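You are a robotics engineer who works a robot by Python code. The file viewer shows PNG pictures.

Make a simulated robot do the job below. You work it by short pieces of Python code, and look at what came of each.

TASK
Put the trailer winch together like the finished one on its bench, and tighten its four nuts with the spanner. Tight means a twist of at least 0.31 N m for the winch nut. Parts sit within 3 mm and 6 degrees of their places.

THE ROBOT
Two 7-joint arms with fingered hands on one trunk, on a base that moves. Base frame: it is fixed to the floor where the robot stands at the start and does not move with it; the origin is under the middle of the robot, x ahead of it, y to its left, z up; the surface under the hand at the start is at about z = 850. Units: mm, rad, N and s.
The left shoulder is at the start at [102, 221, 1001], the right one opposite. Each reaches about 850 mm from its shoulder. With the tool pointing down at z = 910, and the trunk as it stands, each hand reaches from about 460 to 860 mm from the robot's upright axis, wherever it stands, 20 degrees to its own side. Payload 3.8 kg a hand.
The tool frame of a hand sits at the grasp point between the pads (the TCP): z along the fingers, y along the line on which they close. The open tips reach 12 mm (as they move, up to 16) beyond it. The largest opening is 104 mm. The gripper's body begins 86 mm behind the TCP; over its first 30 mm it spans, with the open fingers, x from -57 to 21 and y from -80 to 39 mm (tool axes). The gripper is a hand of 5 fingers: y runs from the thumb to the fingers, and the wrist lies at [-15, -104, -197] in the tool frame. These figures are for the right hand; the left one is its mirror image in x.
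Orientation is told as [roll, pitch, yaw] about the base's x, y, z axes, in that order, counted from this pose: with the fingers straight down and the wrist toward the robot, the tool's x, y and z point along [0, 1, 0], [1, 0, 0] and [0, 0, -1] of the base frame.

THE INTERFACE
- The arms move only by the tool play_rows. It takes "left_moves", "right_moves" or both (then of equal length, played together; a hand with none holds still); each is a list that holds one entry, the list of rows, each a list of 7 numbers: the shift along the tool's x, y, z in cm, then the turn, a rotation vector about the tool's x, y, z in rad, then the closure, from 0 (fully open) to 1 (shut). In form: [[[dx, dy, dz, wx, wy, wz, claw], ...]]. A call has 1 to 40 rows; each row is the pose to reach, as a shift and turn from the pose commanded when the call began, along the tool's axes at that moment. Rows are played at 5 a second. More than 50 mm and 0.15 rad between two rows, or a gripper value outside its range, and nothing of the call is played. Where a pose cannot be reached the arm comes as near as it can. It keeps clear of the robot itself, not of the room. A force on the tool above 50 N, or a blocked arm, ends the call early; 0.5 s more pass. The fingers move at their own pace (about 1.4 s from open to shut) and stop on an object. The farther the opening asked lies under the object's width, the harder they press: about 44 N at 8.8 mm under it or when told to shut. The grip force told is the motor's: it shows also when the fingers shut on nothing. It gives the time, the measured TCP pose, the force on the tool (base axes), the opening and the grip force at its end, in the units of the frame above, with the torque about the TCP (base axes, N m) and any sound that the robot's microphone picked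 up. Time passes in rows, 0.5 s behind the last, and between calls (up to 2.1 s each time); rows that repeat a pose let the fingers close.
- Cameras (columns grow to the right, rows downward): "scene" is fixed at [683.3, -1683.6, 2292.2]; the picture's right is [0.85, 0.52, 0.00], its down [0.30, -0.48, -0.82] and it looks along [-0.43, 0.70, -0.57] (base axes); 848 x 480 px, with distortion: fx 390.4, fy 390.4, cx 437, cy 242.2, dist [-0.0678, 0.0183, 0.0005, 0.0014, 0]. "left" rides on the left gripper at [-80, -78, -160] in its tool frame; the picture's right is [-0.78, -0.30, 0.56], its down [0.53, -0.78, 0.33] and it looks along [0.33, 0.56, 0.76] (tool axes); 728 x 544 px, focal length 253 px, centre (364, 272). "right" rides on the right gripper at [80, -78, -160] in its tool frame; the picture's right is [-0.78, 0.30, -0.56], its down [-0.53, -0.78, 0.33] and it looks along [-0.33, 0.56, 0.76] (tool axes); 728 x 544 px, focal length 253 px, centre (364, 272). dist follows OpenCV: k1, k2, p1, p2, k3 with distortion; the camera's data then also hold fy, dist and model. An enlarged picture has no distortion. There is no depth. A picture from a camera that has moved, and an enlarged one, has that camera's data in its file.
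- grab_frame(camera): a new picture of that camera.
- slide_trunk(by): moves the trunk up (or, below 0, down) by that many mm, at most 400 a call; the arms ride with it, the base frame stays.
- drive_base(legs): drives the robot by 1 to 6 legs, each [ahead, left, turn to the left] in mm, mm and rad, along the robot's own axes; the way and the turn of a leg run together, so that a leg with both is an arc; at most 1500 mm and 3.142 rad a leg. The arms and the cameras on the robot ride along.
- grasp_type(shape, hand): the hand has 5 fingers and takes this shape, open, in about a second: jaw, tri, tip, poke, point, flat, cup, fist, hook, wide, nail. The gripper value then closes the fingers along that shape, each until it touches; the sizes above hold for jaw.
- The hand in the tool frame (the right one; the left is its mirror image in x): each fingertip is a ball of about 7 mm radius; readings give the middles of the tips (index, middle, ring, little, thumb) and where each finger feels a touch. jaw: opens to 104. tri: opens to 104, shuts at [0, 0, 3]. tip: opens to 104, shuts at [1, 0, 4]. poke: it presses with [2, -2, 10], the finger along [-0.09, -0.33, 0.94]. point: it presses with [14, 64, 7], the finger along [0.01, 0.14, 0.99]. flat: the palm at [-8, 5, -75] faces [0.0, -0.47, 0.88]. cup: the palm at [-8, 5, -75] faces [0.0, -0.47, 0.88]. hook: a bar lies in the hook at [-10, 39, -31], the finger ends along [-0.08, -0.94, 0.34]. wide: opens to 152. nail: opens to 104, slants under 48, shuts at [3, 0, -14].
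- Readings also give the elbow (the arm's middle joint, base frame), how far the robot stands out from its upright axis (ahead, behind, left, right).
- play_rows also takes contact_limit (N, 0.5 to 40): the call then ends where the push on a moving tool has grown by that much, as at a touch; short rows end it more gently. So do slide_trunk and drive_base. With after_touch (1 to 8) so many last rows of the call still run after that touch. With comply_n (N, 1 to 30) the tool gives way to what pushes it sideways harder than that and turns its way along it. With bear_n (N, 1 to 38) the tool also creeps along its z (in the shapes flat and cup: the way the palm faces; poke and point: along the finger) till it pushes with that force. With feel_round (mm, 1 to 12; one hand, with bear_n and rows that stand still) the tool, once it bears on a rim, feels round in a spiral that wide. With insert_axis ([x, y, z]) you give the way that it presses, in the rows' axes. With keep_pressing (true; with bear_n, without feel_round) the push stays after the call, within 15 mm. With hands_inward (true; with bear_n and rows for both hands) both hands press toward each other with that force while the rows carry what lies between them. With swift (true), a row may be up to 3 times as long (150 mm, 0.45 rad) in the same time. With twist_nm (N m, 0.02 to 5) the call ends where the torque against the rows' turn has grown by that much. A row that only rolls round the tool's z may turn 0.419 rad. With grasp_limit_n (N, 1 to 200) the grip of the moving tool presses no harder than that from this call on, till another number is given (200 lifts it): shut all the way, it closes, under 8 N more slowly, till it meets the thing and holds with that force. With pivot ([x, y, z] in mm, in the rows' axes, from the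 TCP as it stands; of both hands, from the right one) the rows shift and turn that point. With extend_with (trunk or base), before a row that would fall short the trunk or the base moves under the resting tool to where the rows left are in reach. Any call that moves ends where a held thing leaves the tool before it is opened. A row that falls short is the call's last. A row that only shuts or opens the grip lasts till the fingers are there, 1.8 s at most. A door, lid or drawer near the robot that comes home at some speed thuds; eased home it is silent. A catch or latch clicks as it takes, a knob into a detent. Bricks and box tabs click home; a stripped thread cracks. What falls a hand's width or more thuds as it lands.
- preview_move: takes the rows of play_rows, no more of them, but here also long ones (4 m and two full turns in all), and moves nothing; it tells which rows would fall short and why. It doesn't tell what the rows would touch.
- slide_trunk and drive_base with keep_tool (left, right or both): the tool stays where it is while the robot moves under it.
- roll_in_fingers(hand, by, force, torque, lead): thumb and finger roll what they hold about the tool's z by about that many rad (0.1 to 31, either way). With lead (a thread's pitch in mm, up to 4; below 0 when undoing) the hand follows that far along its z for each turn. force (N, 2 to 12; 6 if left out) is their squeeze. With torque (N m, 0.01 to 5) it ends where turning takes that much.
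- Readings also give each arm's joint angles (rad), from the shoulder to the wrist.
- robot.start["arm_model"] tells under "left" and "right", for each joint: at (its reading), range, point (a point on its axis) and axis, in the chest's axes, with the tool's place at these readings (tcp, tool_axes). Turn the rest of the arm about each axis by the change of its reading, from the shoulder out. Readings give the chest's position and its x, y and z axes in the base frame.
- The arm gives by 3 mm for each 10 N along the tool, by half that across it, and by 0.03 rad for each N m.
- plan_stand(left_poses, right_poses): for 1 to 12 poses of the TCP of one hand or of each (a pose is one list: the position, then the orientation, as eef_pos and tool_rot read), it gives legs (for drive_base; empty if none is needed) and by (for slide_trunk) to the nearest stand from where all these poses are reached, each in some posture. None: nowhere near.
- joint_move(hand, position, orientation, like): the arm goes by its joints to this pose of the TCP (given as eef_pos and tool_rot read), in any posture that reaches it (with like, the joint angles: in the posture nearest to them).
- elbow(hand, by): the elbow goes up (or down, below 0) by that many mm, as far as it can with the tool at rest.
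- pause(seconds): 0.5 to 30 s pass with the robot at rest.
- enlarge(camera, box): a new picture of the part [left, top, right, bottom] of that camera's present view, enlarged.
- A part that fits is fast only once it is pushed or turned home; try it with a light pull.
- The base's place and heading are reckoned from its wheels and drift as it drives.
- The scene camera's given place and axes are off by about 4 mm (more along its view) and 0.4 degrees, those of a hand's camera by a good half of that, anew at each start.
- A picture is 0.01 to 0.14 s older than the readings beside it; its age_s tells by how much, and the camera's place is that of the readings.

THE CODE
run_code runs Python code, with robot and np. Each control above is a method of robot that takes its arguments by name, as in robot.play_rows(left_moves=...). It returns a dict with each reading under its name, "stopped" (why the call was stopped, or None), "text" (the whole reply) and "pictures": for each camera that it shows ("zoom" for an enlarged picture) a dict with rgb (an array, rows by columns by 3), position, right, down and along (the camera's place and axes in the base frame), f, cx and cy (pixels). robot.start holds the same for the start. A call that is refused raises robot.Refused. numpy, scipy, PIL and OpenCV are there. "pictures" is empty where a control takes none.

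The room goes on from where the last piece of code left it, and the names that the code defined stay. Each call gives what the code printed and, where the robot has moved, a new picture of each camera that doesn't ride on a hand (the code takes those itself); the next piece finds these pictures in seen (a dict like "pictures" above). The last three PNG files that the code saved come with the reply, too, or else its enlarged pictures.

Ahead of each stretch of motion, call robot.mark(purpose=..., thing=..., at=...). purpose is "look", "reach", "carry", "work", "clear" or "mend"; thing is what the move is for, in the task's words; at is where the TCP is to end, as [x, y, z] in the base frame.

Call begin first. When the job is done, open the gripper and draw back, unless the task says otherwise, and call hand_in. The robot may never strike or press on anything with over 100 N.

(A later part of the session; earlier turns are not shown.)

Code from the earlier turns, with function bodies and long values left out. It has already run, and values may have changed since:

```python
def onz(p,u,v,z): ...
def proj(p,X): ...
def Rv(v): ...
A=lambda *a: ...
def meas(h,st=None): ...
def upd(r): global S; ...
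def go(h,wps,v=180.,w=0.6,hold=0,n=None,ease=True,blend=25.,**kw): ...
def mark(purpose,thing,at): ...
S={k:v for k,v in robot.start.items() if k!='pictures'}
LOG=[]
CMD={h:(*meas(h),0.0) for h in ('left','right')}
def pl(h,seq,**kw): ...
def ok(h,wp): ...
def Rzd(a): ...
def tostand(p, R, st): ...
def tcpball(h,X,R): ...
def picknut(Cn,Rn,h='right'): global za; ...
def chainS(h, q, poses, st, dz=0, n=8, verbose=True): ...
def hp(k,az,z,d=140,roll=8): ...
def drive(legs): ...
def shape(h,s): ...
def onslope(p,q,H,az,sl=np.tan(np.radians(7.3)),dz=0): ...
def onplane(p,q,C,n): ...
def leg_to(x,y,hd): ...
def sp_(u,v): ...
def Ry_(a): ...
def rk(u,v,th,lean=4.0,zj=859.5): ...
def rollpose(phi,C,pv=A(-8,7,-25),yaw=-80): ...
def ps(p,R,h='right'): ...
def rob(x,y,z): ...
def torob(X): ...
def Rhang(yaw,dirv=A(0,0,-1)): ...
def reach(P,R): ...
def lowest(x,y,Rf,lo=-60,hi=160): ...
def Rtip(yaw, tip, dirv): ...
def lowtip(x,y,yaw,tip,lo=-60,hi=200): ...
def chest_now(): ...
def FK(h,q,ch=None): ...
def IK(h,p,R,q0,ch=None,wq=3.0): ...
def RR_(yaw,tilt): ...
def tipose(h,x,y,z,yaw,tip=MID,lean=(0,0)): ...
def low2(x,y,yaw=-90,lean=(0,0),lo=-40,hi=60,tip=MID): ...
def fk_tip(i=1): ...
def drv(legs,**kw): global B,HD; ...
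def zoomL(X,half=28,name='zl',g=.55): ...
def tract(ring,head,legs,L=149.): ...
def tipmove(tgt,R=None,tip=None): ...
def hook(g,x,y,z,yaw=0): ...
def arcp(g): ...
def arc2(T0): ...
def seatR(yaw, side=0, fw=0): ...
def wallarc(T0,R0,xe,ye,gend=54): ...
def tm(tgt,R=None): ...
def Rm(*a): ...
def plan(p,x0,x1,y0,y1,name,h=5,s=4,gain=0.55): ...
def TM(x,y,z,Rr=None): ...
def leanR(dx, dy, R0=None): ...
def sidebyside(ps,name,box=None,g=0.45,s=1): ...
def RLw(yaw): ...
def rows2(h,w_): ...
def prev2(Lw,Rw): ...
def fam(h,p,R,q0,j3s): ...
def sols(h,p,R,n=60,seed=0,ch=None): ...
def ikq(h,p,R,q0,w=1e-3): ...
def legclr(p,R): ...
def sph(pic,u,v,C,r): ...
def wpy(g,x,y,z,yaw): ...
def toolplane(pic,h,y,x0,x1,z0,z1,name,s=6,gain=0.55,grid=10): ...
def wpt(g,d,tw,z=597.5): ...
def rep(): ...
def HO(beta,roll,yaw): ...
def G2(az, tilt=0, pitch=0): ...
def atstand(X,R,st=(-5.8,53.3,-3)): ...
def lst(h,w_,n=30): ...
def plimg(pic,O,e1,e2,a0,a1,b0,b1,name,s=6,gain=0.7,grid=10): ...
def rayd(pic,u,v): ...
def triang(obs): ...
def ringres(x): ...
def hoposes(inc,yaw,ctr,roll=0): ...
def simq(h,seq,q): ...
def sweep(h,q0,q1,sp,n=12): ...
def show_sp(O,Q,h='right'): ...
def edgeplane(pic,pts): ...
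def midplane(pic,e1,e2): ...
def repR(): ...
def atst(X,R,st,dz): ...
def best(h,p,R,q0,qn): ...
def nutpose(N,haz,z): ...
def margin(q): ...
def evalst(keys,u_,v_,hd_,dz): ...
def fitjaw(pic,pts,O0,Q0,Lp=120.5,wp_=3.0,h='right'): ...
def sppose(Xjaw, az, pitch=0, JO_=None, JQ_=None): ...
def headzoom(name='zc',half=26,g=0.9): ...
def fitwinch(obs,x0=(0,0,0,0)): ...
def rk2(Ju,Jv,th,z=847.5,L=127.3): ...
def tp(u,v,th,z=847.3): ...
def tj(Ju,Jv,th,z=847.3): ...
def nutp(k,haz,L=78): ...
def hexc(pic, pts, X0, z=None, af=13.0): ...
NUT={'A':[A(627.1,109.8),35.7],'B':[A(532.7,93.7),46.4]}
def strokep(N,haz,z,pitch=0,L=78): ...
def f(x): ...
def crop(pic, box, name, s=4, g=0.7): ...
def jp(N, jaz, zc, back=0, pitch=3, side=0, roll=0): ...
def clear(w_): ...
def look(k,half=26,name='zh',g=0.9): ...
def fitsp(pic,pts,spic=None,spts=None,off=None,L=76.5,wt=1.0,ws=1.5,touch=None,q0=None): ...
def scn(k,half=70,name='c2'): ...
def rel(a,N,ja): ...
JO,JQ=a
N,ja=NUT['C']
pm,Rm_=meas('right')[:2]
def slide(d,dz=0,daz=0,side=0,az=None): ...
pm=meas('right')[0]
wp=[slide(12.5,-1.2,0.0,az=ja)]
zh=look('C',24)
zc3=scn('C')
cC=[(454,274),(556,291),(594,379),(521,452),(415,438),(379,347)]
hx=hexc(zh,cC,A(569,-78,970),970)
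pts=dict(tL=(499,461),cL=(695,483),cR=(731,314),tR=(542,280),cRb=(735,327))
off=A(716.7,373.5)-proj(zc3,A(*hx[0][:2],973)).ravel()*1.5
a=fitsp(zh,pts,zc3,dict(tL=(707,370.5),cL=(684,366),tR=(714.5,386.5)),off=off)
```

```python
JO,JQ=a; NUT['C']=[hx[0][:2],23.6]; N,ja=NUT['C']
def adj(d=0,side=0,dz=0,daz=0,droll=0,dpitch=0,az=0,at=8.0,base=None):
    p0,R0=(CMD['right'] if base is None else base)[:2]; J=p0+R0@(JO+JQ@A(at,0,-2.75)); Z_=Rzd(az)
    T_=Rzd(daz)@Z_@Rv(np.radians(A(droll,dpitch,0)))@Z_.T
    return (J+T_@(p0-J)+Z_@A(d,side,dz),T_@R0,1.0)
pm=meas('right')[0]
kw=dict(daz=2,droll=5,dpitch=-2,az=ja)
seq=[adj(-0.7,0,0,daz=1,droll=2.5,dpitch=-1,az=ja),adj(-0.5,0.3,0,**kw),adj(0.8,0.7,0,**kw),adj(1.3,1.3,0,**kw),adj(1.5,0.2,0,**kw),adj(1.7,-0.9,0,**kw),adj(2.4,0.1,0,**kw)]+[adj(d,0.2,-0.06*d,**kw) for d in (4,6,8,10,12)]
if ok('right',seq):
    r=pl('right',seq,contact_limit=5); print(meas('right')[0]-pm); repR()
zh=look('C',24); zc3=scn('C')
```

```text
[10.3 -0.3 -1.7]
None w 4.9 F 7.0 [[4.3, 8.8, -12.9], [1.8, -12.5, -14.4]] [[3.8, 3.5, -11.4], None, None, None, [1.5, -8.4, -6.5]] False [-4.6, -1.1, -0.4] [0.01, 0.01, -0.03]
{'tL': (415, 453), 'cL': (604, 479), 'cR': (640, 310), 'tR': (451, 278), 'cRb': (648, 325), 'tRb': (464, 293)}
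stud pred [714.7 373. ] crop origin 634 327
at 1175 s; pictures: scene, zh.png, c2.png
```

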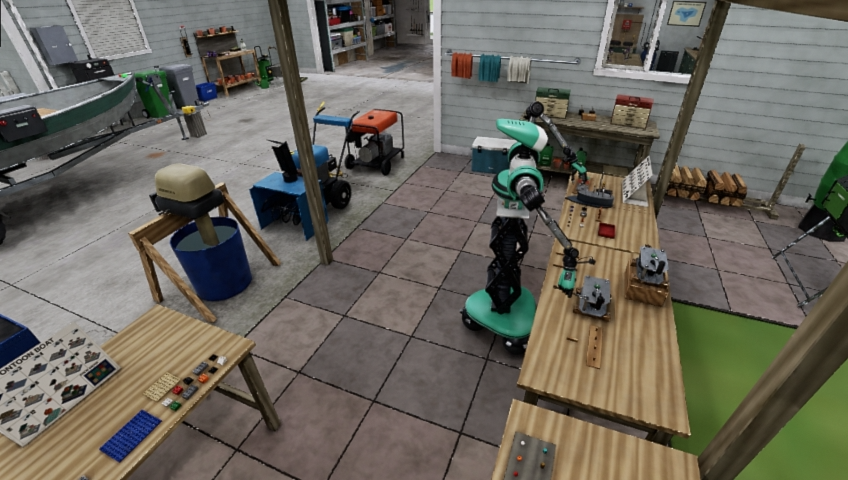

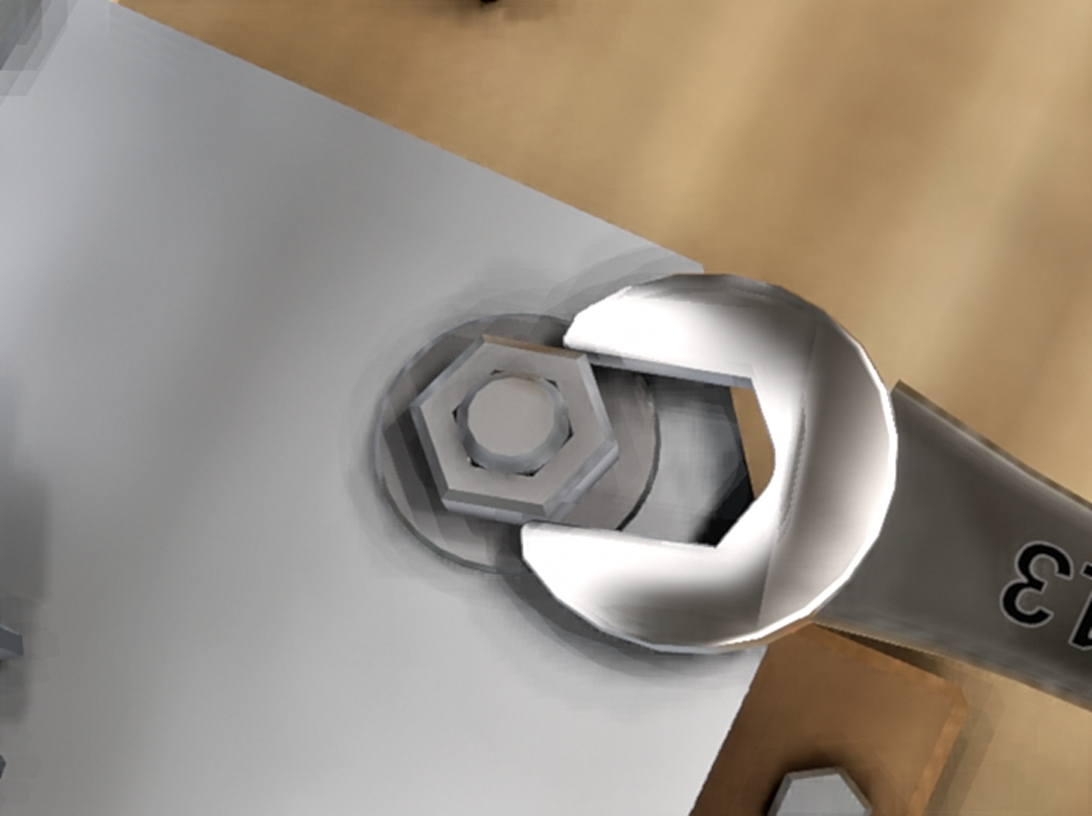

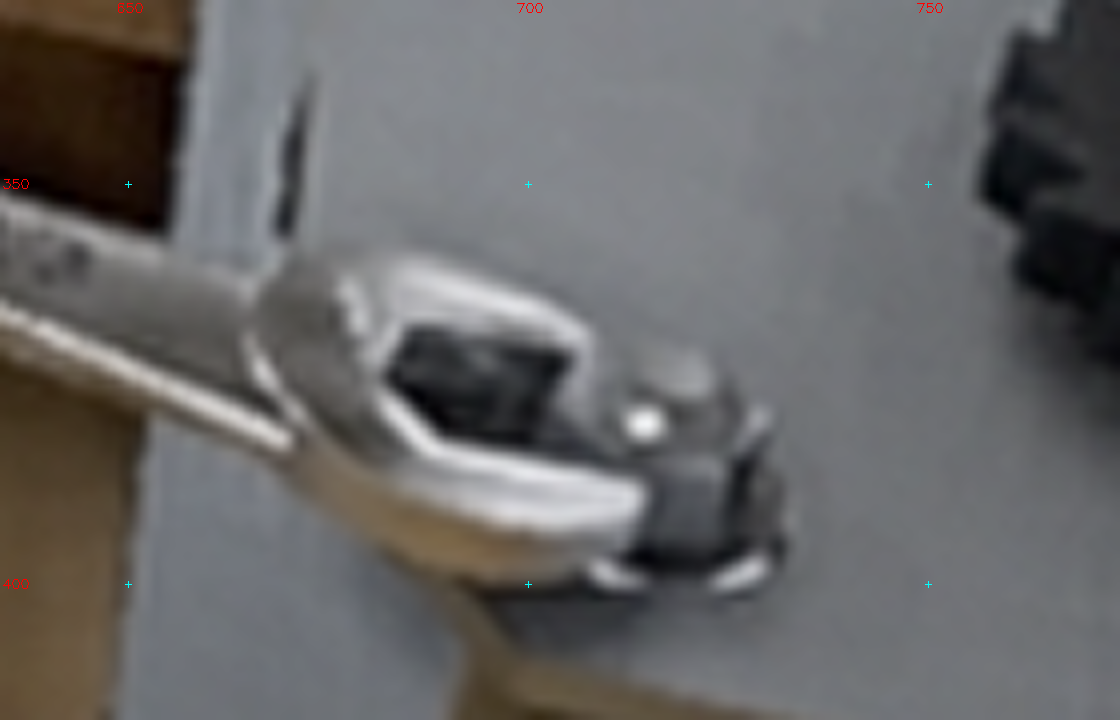

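```python
for i,r_ in enumerate(LOG):
    if not isinstance(r_,dict) or 'right_gripper_width' not in r_: continue
    if r_.get('right_shape') in ('nail','tip') and r_['right_gripper_force']>1 and r_['time']>640:
        t=r_.get('right_touch'); t=[t[0],t[4]] if t else None
        print(i,r_['time'],r_['right_shape'],'z',r_['right_eef_pos'][2],'w',r_['right_gripper_width'],'F',r_['right_gripper_force'],t,r_['right_wrist_force'],(r_['stopped'] or '')[30:70],r_.get('heard',''))
```

```text
156 663.3 nail z 944.2 w 0.0 F 4.9 None [0.1, 0.2, -0.4]  
168 706.7 nail z 843.7 w 15.8 F 5.0 [[3.8, 11.4, -6.9], [1.7, -11.4, -7.7]] [-0.1, 0.0, 3.8]  
169 708.3 nail z 871.3 w 15.3 F 2.7 [[3.0, 10.5, -7.3], [3.5, -11.1, -7.9]] [-0.1, 0.5, 0.4]  
170 713.3 nail z 1005.5 w 14.5 F 3.3 [[3.4, 10.2, -7.5], [3.8, -11.2, -8.1]] [1.1, 0.4, 0.5]  
171 715.0 nail z 996.7 w 14.5 F 3.3 [[3.5, 10.6, -8.0], [5.0, -10.3, -8.1]] [-0.5, 0.2, -0.1]  the force on the tool changed by as muc 
172 717.0 nail z 991.2 w 14.6 F 3.1 [[3.9, 10.6, -7.8], [4.2, -11.3, -8.6]] [-0.1, -1.1, 0.9]  the force on the tool changed by as muc 
178 803.2 nail z 894.1 w 21.8 F 10.1 [[3.2, 12.7, -11.7], [3.6, -15.1, -11.7]] [0.6, 0.0, 0.9]  
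179 804.7 nail z 918.7 w 21.7 F 9.9 [[3.3, 13.3, -11.9], [4.0, -14.9, -12.4]] [-0.4, -0.1, -0.5]  
180 808.9 nail z 1092.6 w 21.4 F 10.2 [[2.8, 12.8, -12.2], [3.6, -13.8, -11.6]] [-0.2, 0.3, -0.6]  
181 812.0 nail z 1034.8 w 21.4 F 10.4 [[2.2, 12.8, -11.0], [3.7, -14.3, -12.1]] [0.0, 0.2, -0.1]  
182 813.9 nail z 1031.6 w 22.9 F 10.1 [[4.1, 14.2, -11.1], [4.4, -14.2, -12.2]] [-0.9, -1.3, 7.9]  snap
183 814.7 nail z 1035.4 w 22.1 F 9.8 [[3.8, 13.4, -12.0], [4.2, -13.9, -12.8]] [0.5, 0.2, -0.7]  
184 816.6 nail z 1034.1 w 21.7 F 9.9 [[4.0, 12.9, -11.6], [4.0, -13.8, -13.5]] [-1.3, -0.5, 0.2]  
188 826.2 nail z 844.3 w 8.5 F 4.7 [[2.8, 6.4, -11.9], [1.8, -7.6, -12.3]] [0.4, -0.4, 4.1]  
189 827.4 nail z 860.8 w 7.4 F 4.9 [[2.2, 4.7, -10.9], [2.9, -8.3, -9.1]] [0.1, -1.4, 0.0]  
190 829.9 nail z 842.7 w 6.5 F 5.4 [[1.9, 3.1, -10.9], [0.9, -8.4, -9.1]] [0.1, 0.0, -0.5]  
296 1081.5 nail z 1051.7 w 32.7 F 8.0 None [-0.2, 0.7, 0.1]  
298 1085.6 nail z 1018.4 w 7.6 F 7.5 [[4.7, 4.8, -14.3], [2.4, -7.8, -15.2]] [0.6, 0.0, -0.6]  
299 1089.0 nail z 1018.5 w 7.5 F 7.5 [[3.7, 4.5, -13.9], [3.2, -8.4, -15.0]] [0.3, -0.4, -0.9]  
300 1090.8 nail z 1018.4 w 7.2 F 7.8 [[2.9, 4.3, -13.3], [2.9, -8.1, -15.1]] [0.1, -0.1, 0.0]  
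301 1095.9 nail z 934.6 w 3.4 F 7.8 [[4.0, 4.4, -8.7], [0.8, -9.8, -6.6]] [0.6, 0.2, 0.0]  
302 1098.6 nail z 855.2 w 3.5 F 7.2 [[3.5, 3.7, -10.9], [3.4, -8.9, -6.8]] [0.4, 0.8, -0.9]  
303 1099.9 nail z 847.7 w 4.5 F 7.5 [[3.0, 5.4, -9.0], [1.6, -7.0, -7.8]] [0.0, -0.3, -0.1]  the force on the tool changed by as muc 
308 1109.8 nail z 843.1 w 7.3 F 5.0 [[4.6, 6.4, -12.5], [3.0, -7.1, -11.7]] [-0.1, -0.2, 2.8]  
309 1110.6 nail z 847.9 w 6.7 F 5.3 [[3.1, 3.8, -9.5], [3.3, -8.0, -10.3]] [0.5, 0.3, -0.3]  
310 1115.6 nail z 847.0 w 5.1 F 6.7 [[2.7, 2.8, -11.4], [4.2, -8.1, -8.4]] [-0.4, 0.1, -0.6]  
311 1119.8 nail z 847.9 w 5.2 F 6.4 [[3.6, 2.6, -11.7], [2.2, -8.7, -7.6]] [-0.8, -1.0, -0.8]  
312 1122.1 nail z 846.7 w 5.3 F 6.4 [[3.3, 3.6, -11.4], [5.3, -7.7, -7.7]] [-2.8, 1.6, 1.0]  the force on the tool changed by as muc 
313 1126.8 nail z 847.7 w 5.5 F 6.5 [[2.5, 5.1, -12.1], [-0.4, -8.4, -8.1]] [0.2, 0.2, -0.1]  
314 1130.0 nail z 846.6 w 4.9 F 6.2 [[1.8, 5.4, -9.1], [0.4, -6.3, -7.7]] [0.2, -0.3, 2.3]  
319 1138.4 nail z 845.6 w 20.1 F 6.8 [[4.0, 12.9, -13.1], [2.8, -13.2, -15.1]] [-0.4, 0.4, 1.3]  
320 1141.6 nail z 1008.1 w 20.1 F 6.8 [[4.0, 13.2, -13.1], [2.9, -13.6, -14.5]] [-0.1, -0.2, 0.2]  
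321 1143.5 nail z 1006.9 w 20.2 F 7.2 [[3.7, 12.5, -12.2], [3.4, -13.4, -15.5]] [0.0, -0.2, -0.8]  
322 1145.6 nail z 972.8 w 20.2 F 6.7 [[3.6, 13.4, -13.1], [3.4, -14.4, -15.0]] [0.3, -0.5, -0.3]  
323 1148.1 nail z 954.2 w 15.7 F 6.8 [[2.4, 13.5, -14.8], [2.3, -14.8, -14.7]] [-2.5, -1.0, 3.0]  
328 1160.5 nail z 842.8 w 8.5 F 4.8 [[4.3, 4.8, -12.4], [1.1, -8.0, -11.6]] [-0.2, 0.4, 2.7]  
329 1162.5 nail z 884.0 w 5.4 F 6.3 [[3.8, 2.9, -10.9], [4.5, -9.6, -6.7]] [-0.1, -0.5, -0.4]  
330 1165.8 nail z 962.5 w 4.4 F 7.0 [[4.0, 6.4, -7.2], [-1.0, -8.1, -7.5]] [-0.5, 0.5, -1.5]  
331 1167.9 nail z 967.7 w 5.2 F 6.6 [[2.5, 4.4, -9.3], [1.2, -9.2, -6.7]] [-0.2, 0.1, -1.1]  
332 1169.3 nail z 970.4 w 5.1 F 6.8 [[2.6, 4.1, -10.3], [2.4, -8.7, -7.0]] [0.8, 0.0, 0.0]  
333 1170.5 nail z 969.9 w 5.0 F 6.7 [[3.6, 4.8, -9.7], [1.0, -8.9, -7.4]] [-0.1, 0.2, -1.6]  the force on the tool changed by as muc 
334 1171.6 nail z 970.1 w 4.9 F 6.2 [[4.0, 3.8, -9.6], [1.9, -9.0, -6.7]] [-0.9, -1.3, -0.2]  the force on the tool changed by as muc 
335 1174.6 nail z 968.4 w 4.9 F 7.0 [[3.8, 3.5, -11.4], [1.5, -8.4, -6.5]] [-4.6, -1.1, -0.4]
at 1175 s; pictures: none, as the robot has not moved
```

```python
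for i in range(186,196):
    r_=LOG[i]; t=r_.get('right_touch')
    print(i,r_['time'],r_['right_shape'],r_['right_eef_pos'],r_['right_tool_rot'],'w',r_['right_gripper_width'],'F',r_['right_gripper_force'],t,r_['right_wrist_force'],(r_['stopped'] or '')[:160],r_.get('heard',''))
import os
print(os.listdir('.')[:0], [f for f in os.listdir('.') if not f.endswith('.png')])
```

```text
186 823.2 nail [487.5, -482.1, 845.5] [0.001, 0.0, -1.392] w 24.2 F 0.1 None [-0.5, -0.7, -0.2]  
187 824.3 nail [486.6, -481.3, 842.2] [0.003, -0.004, -1.393] w 23.8 F 0.1 [[6.0, 14.9, -6.7], None, None, None, [2.5, -20.4, -6.9]] [-0.1, -1.4, 3.2]  
188 826.2 nail [487.8, -482.1, 844.3] [0.001, -0.002, -1.393] w 8.5 F 4.7 [[2.8, 6.4, -11.9], None, None, None, [1.8, -7.6, -12.3]] [0.4, -0.4, 4.1]  
189 827.4 nail [487.1, -481.2, 860.8] [0.001, -0.002, -1.393] w 7.4 F 4.9 [[2.2, 4.7, -10.9], None, None, None, [2.9, -8.3, -9.1]] [0.1, -1.4, 0.0]  
190 829.9 nail [382.7, -499.5, 842.7] [0.001, 0.002, -1.391] w 6.5 F 5.4 [[1.9, 3.1, -10.9], None, None, None, [0.9, -8.4, -9.1]] [0.1, 0.0, -0.5]  
191 832.1 nail [393.1, -497.6, 872.2] [0.0, 0.002, -1.391] w 44.2 F 0.1 None [1.0, -0.5, 0.3]  
192 833.0 tri [393.2, -497.6, 872.1] [0.0, 0.002, -1.391] w 96.6 F 0.1 None [1.2, 0.8, 0.3]  
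193 835.4 tri [396.1, -495.8, 854.5] [0.001, -0.003, -1.412] w 22.5 F 0.0 None [-0.4, -0.4, -0.2]  
194 837.8 tri [396.1, -495.8, 854.4] [0.001, -0.003, -1.412] w 5.5 F 20.3 [[9.2, 5.1, 4.1], [-11.1, 5.9, 4.7], None, None, [-1.3, -6.9, 2.7]] [0.4, 0.7, 0.3]  
195 839.5 tri [431.1, -489.9, 883.8] [-0.001, -0.001, -1.414] w 5.6 F 20.4 [[7.4, 6.2, 4.8], [-10.8, 5.3, 3.3], None, None, [0.1, -7.2, 3.4]] [-0.5, 1.2, -0.3]  
[] ['now.json', '.link', 'lib3.py', '.new', 'lib4.py', '.mark', '.shown', 'lib.py', 'lib2.py', 'printed.txt', 'lib5.py', 'pics']
at 1175 s; pictures: none, as the robot has not moved
```

```python
cC=[(483,335),(586,353),(619,441),(545,514),(441,501),(410,408)]
hx=hexc(zh,cC,A(569,-78,970),970); print(hx)
pts=dict(tL=(526,522),cL=(718,546),cR=(751,377),tR=(566,346),cRb=(756,388))
off=A(716.7,373.5)-proj(zc3,A(*hx[0][:2],973)).ravel()*1.5
a=fitsp(zh,pts,zc3,dict(tL=(708,370.5),cL=(685.5,367),tR=(714.5,387.5)),off=off,L=68)
rel(a,hx[0],hx[1])
JO,JQ=a; NUT['C']=[hx[0][:2],23.6]; N,ja=NUT['C']
JO=JO+A(1.0,0,0)
w0=adj(-2.5,0,0.5,az=ja-10)
w1=jp(N,ja,975,back=13,pitch=5,roll=-3); w2=jp(N,ja,975.5,back=3,pitch=4,roll=-8,side=1.0)
wp=[w0,w1,w2]; print(CMD['right'][0],[w_[0].round(1) for w_ in wp])
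mark('mend','nut',w2[0])
if ok('right',wp):
    r=go('right',wp,v=20,w=0.25,blend=3,contact_limit=7); print(meas('right')[0]); repR()
zh=look('C',24); zc3=scn('C')
```

```text
(array([567.935, -76.019, 970.   ]), np.float64(23.635881112631353), np.float64(3.1))
res [ 2.2 -0.3 -1.  -0.5 -0.9 -0.5 -1.1  0.3  0.1  0.3  0.8  0.3 -1.2 -1.5 -1.2  0.2  0.8  0.5  0.9 -1.6  0.8] off [18.8 -6. ]
jaw in tool [66.7 -5.2 10.6] droop 18.5 yaw -0.6 roll -16.0
world jaw [556.9 -81.  970.1] jaw az 24.1  jaw pitch(down) 8.9  jaw roll(left up) 0.4
tL [ -2.5   6.9 968.7] tLb [ -3.2   6.9 964.3] tR [ -2.   -7.  968.5] tRb [ -2.7  -6.9 964.2] cL [-16.    6.6 970.8] cR [-15.9  -6.9 970.7] 
[492.127 -91.793 968.223] [array([489.7, -92.4, 968.7]), array([488.9, -93. , 970.4]), array([498.1, -89. , 968.4])]
[496.8 -89.4 969.6]
None w 6.0 F 6.7 [[3.5, 9.8, -12.3], [2.4, -12.8, -15.4]] [[3.5, 5.0, -11.4], None, None, None, [-0.4, -8.0, -8.2]] False [-5.0, -2.0, -0.2] [0.01, -0.02, -0.04]
{'tL': (417, 451), 'cL': (604, 475), 'cR': (638, 305), 'tR': (451, 275), 'cRb': (645, 317), 'tRb': (463, 289)}
stud pred [715.7 379.8] crop origin 635 334
at 1177 s; pictures: scene, zh.png, c2.png
```

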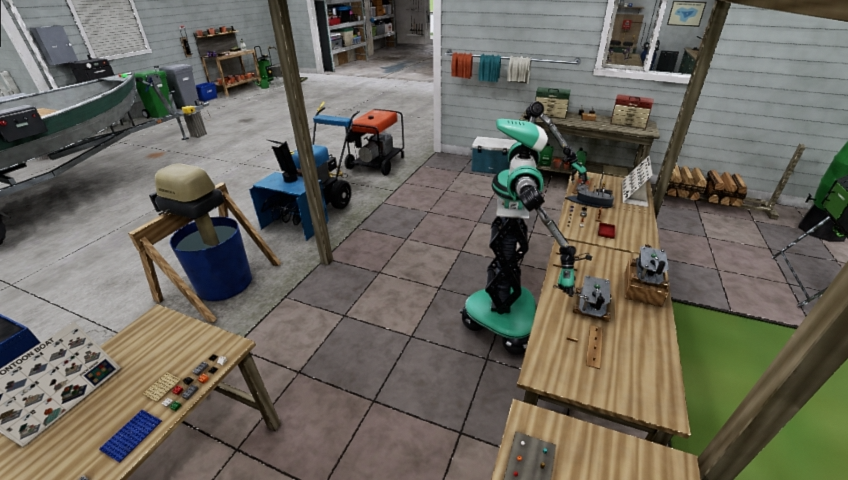

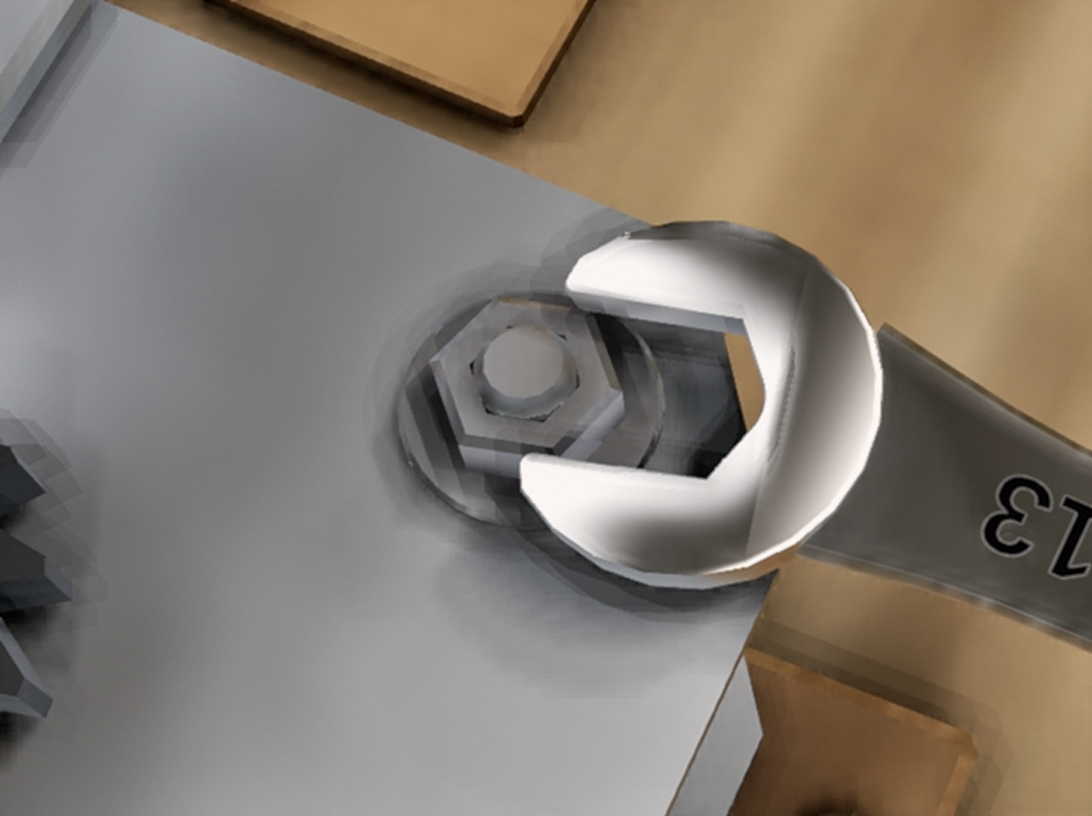

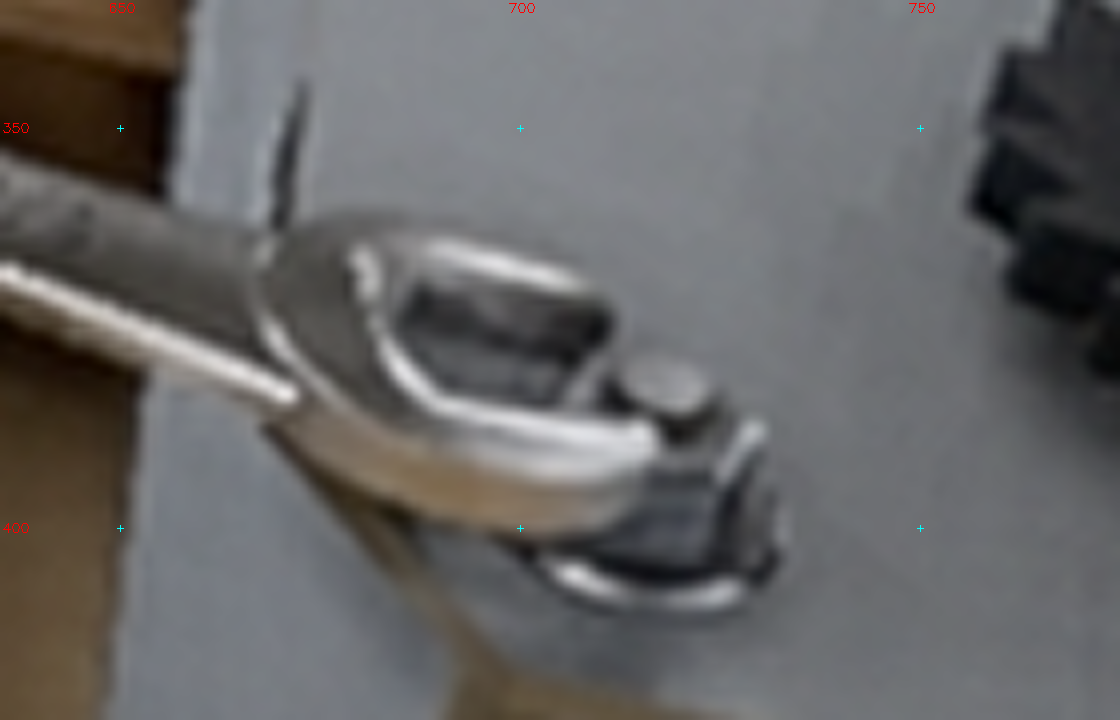

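```python
crop(zh,(390,220,810,600),'c1',s=2.7,g=0.8)
cC=[(497,297),(593,311),(624,394),(558,457),(457,445),(428,362)]
hx=hexc(zh,cC,A(569,-78,970),970); print(hx,onz(zh,521/1.5,361/1.5,973))
st=onz(zh,521/1.5,361/1.5,973)
pts=dict(tL=(524,455),cL=(709,479),cR=(744,319),tR=(567,286),cRb=(747,336),tRb=(572,304))
off=A(718,381.5)-proj(zc3,st).ravel()*1.5
a=fitsp(zh,pts,zc3,dict(tL=(712,372),cL=(687,369),tR=(717,387.5),cR=(691,383)),off=off,L=60)
rel(a,st,23.6)
r=robot.pause(seconds=1.0); upd(r); print(r.get('right_mean force'),r['right_wrist_force'],r['right_wrist_torque'])
```

```text
(array([568.833, -77.499, 970.   ]), np.float64(23.45623698497593), np.float64(3.5)) [569.196 -77.627 973.   ]
res [ 2.  -0.9 -1.7 -0.3 -1.2 -0.4 -0.9  1.1  0.2 -0.6  1.5  0.8 -0.3  0.2  0.5 -2.  -0.7  0.4  0.3 -0.3  0.1  0.9 -0.7 -0.4  2.7] off [18.3 -8.9]
jaw in tool [60.4 -0.3 12.7] droop 21.4 yaw 1.6 roll -12.4
world jaw [557.8 -81.7 974.7] jaw az 21.8  jaw pitch(down) 6.0  jaw roll(left up) -3.3
tL [ -2.2   7.5 973.3] tLb [ -2.6   7.2 968.9] tR [ -2.1  -6.3 974. ] tRb [ -2.6  -6.6 969.6] cL [-15.8   7.8 974.7] cR [-16.1  -5.8 975.5] 
[-4.27, -1.23, -0.18] [-4.4, -1.2, -0.7] [0.03, -0.06, -0.03]
at 1178 s; pictures: scene, c1.png
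```

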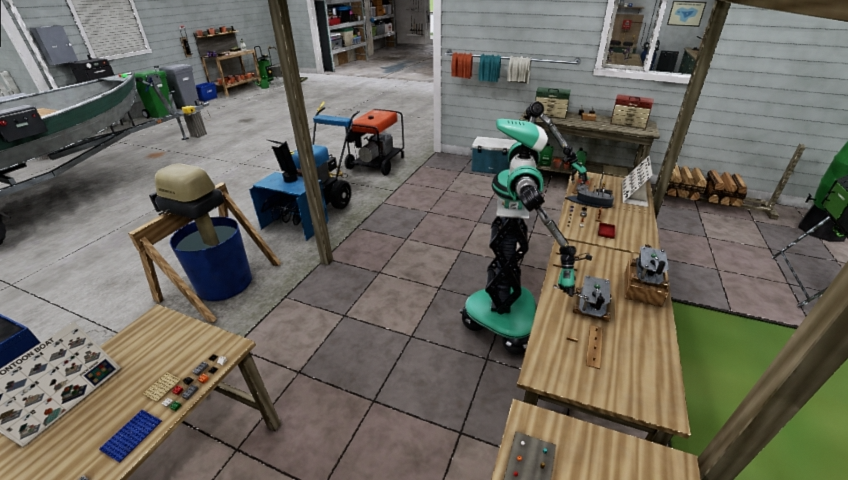

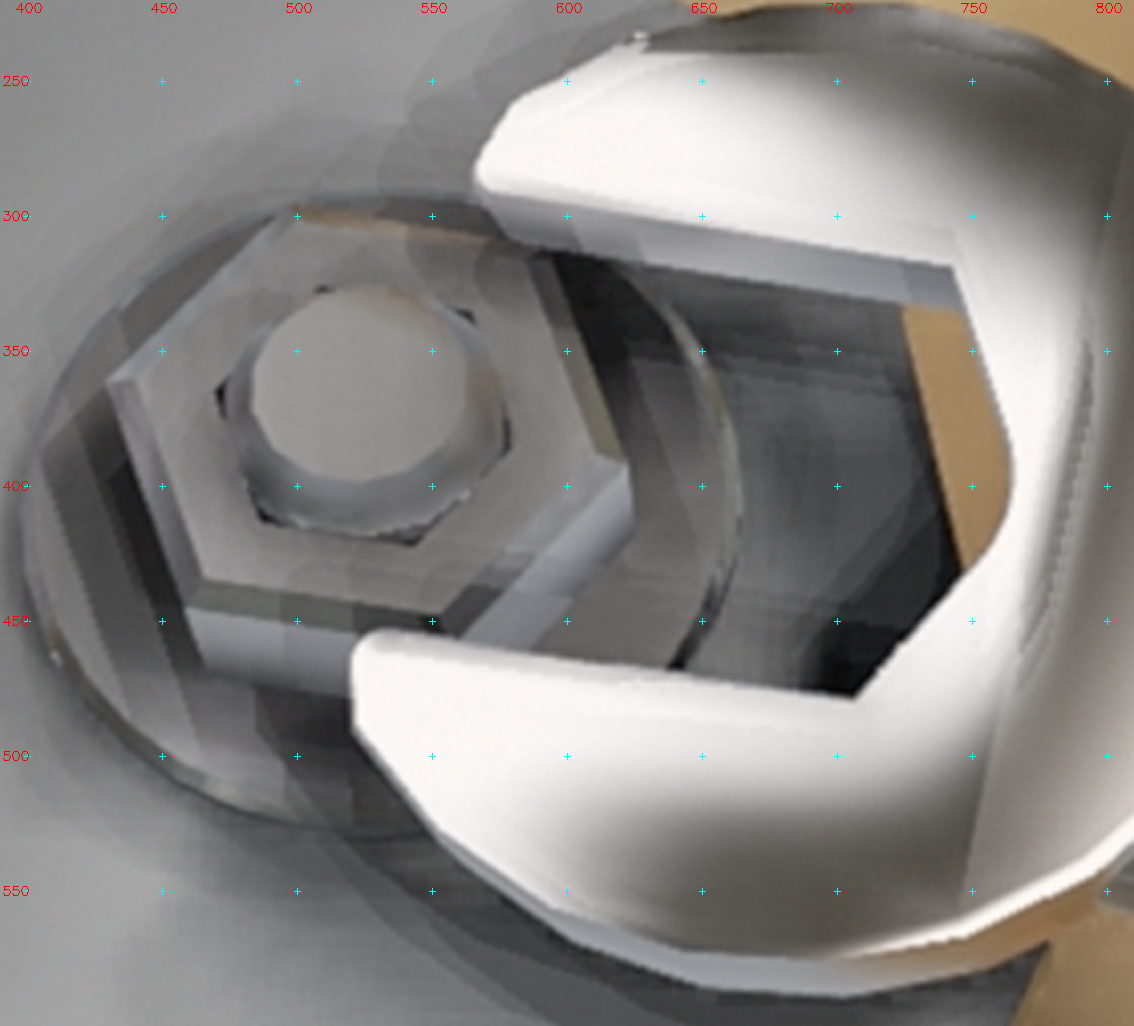

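```python
JO,JQ=a; NUT['C']=[A(569.0,-77.55),23.6]; N,ja=NUT['C']
def swing(N,da,n=8,d=0,dz=0,az=None,hold=0):
    p0,R0,c0=CMD['right']; C_=A(N[0],N[1],0); out=[]
    for t in np.arange(1,n+1)/n:
        T_=Rzd(da*t); out.append((C_+T_@(p0-C_+(Rzd(az)@A(d*t,0,0) if d else 0))+A(0,0,dz*t),T_@R0,1.0))
    return out+[out[-1]]*hold
def jawnow():
    p_,R_=meas('right')[:2]; Q=R_@JQ; return p_+R_@JO,np.degrees(np.arctan2(Q[1,0],Q[0,0]))
def depth(N):
    p_=meas('right')[0]; return np.hypot(p_[0]-N[0],p_[1]-N[1]).round(1)
print(jawnow(),depth(N))
seq=swing(N,-15,n=8,hold=1)
ia=CMD['right'][1].T@(Rzd(jawnow()[1]-10)@A(1,0,0))
mark('work','nut',seq[-1][0])
if ok('right',seq):
    r=pl('right',seq,bear_n=2.5,insert_axis=[float(x) for x in ia]); print(meas('right')[0],depth(N),jawnow()); repR(); print(r.get('heard'))
zh=look('C',24); zc3=scn('C')
```

```text
(array([558.091, -81.455, 974.673]), np.float64(21.811481038791595)) 72.8
[493.7 -69.3 968.2] 75.8 (array([554.656, -77.237, 973.392]), np.float64(7.215941851614292))
None w 5.3 F 6.7 [[3.4, 9.1, -13.6], [2.4, -12.8, -15.4]] [[4.7, 4.9, -10.8], None, None, None, [1.2, -8.5, -7.5]] False [-4.3, -0.4, -0.3] [0.03, -0.07, -0.02]
None
{'tL': (490, 479), 'cL': (667, 503), 'cR': (702, 344), 'tR': (527, 314), 'cRb': (708, 360), 'tRb': (537, 331)}
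stud pred [717.  373.5] crop origin 636 328
at 1180 s; pictures: scene, zh.png, c2.png
```

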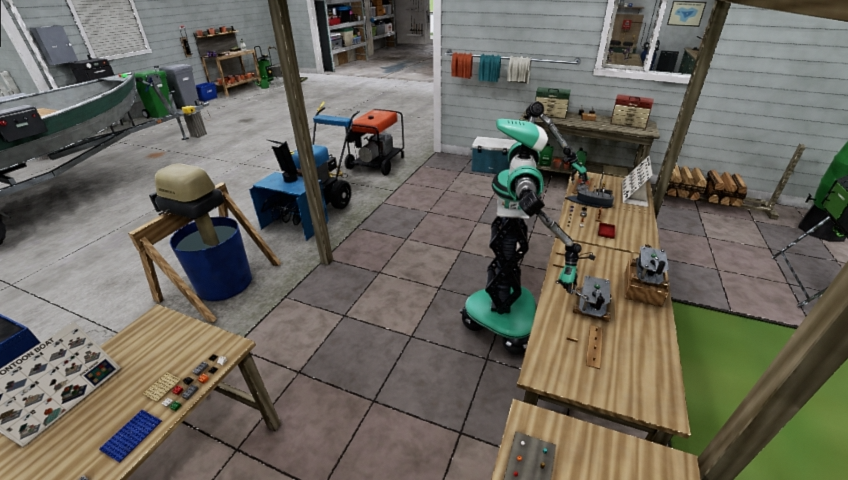

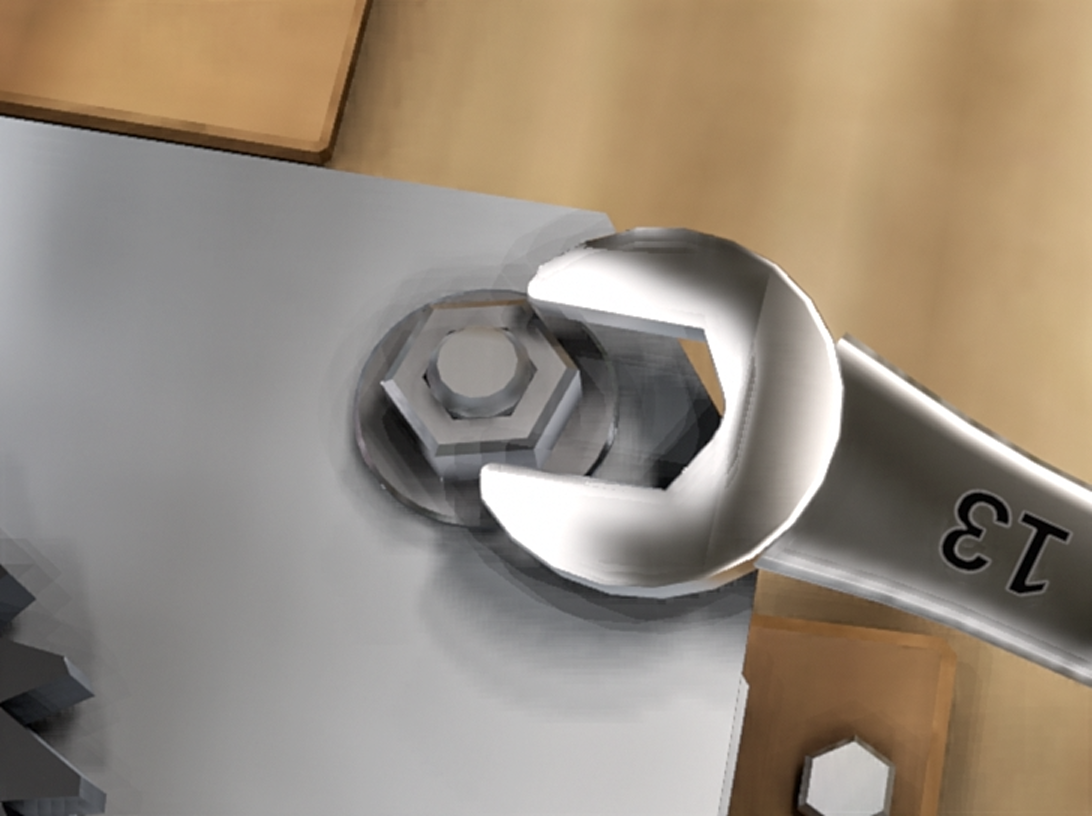

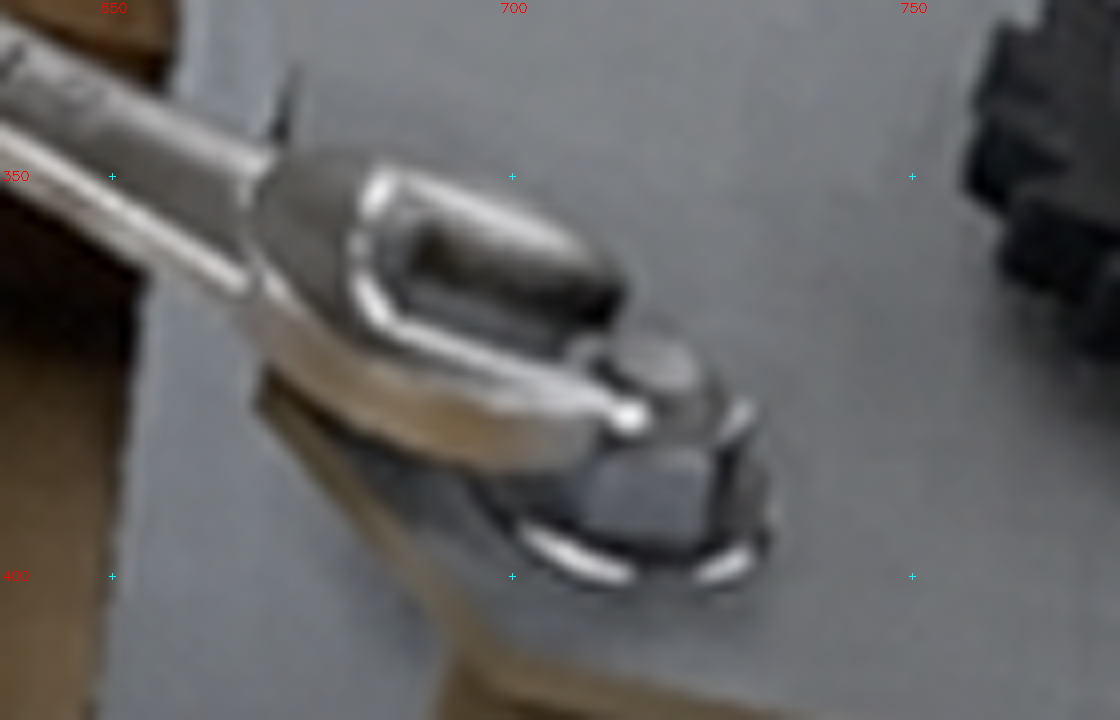

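```python
crop(zh,(340,210,760,560),'c1',s=2.8,g=0.8)
cC=[(431,305),(581,378),(531,452),(433,457),(381,381)]
hx3=hexc(zh,cC,A(569,-78,970),970); st3=onz(zh,477/1.5,361/1.5,973); print(hx3,st3)
pts=dict(tL=(485,464),cL=(667,489),cR=(704,330),tR=(529,294),cRb=(706,343))
off=A(718,373.5)-proj(zc3,st3).ravel()*1.5
a3=fitsp(zh,pts,zc3,dict(tL=(714,364),cL=(689,356),tR=(712,379),cR=(686,369)),off=off,L=58)
rel(a3,hx3[0],hx3[1])
print(S['robot x, y, heading'],S['chest position'])
```

```text
(array([567.415, -77.371, 970.   ]), np.float64(20.988868996807945), np.float64(2.6)) [567.706 -77.781 973.   ]
res [ 2.  -1.2 -1.4 -0.3 -0.9 -0.7 -0.6  1.6  1.5  0.6  0.   0.6  0.9 -0.8 -0.2 -0.7  1.1  0.1 -0.9  0.4 -1.1 -0.1  1.5] off [20.8 -7.7]
jaw in tool [61.1  0.5 12.1] droop 21.6 yaw 2.7 roll -13.9
world jaw [555.1 -78.3 974. ] jaw az 6.2  jaw pitch(down) 6.5  jaw roll(left up) -4.1
tL [ -0.7   7.8 972.4] tLb [ -1.3   7.6 968.1] tR [ -3.7  -5.7 973.4] tRb [ -4.3  -5.9 969. ] cL [-13.9  11.1 974. ] cR [-17.2  -2.  974.9] 
[3.5, 379.8, 0.376] [-24.8, 373.3, 1348.9]
at 1180 s; pictures: c1.png
```

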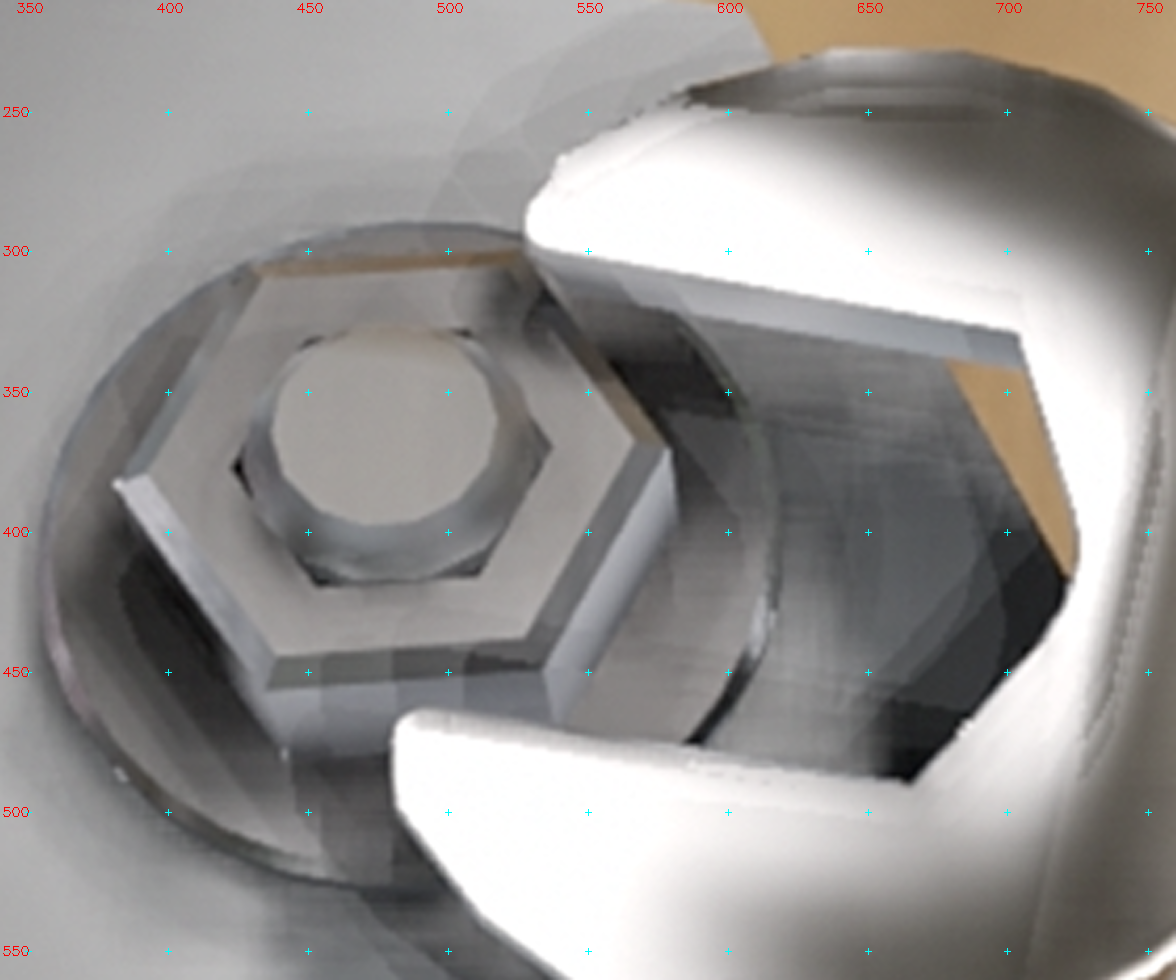

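```python
hx3=hexc(zh,[(431,304),(580,371),(534,449),(435,457),(381,382)],A(569,-78,970),970); print(hx3)
JO,JQ=a3; NUT['C']=[hx3[0][:2],hx3[1]]; N=NUT['C'][0]
print(jawnow(),depth(N))
seq=swing(N,-15,n=9,hold=2)
ia=CMD['right'][1].T@(Rzd(jawnow()[1]-14)@A(1,0,0))
mark('work','nut',seq[-1][0])
if ok('right',seq):
    r=pl('right',seq,bear_n=2.5,insert_axis=[float(x) for x in ia]); print(meas('right')[0],depth(N),jawnow()); repR(); print(r.get('heard'),r.get('right_mean force'))
zh=look('C',24); zc3=scn('C')
```

```text
(array([567.462, -77.554, 970.   ]), np.float64(22.684800937687164), np.float64(1.2))
(array([555.084, -78.266, 974.021]), np.float64(6.207310911969136)) 74.2
[505.2 -53.3 969.1] 66.8 (array([562.219, -77.807, 974.62 ]), np.float64(-8.78101176732238))
None w 5.2 F 6.6 [[4.8, 8.8, -14.2], [2.4, -13.5, -14.3]] [[4.2, 2.9, -11.8], None, None, None, [2.9, -8.8, -5.8]] False [0.0, 0.1, -0.2] [0.01, 0.02, 0.02]
None [-0.06, -0.17, -0.75]
{'tL': (442, 443), 'cL': (619, 470), 'cR': (657, 310), 'tR': (482, 278), 'cRb': (665, 326), 'tRb': (493, 295)}
stud pred [718.  372.4] crop origin 638 327
at 1182 s; pictures: scene, zh.png, c2.png
```

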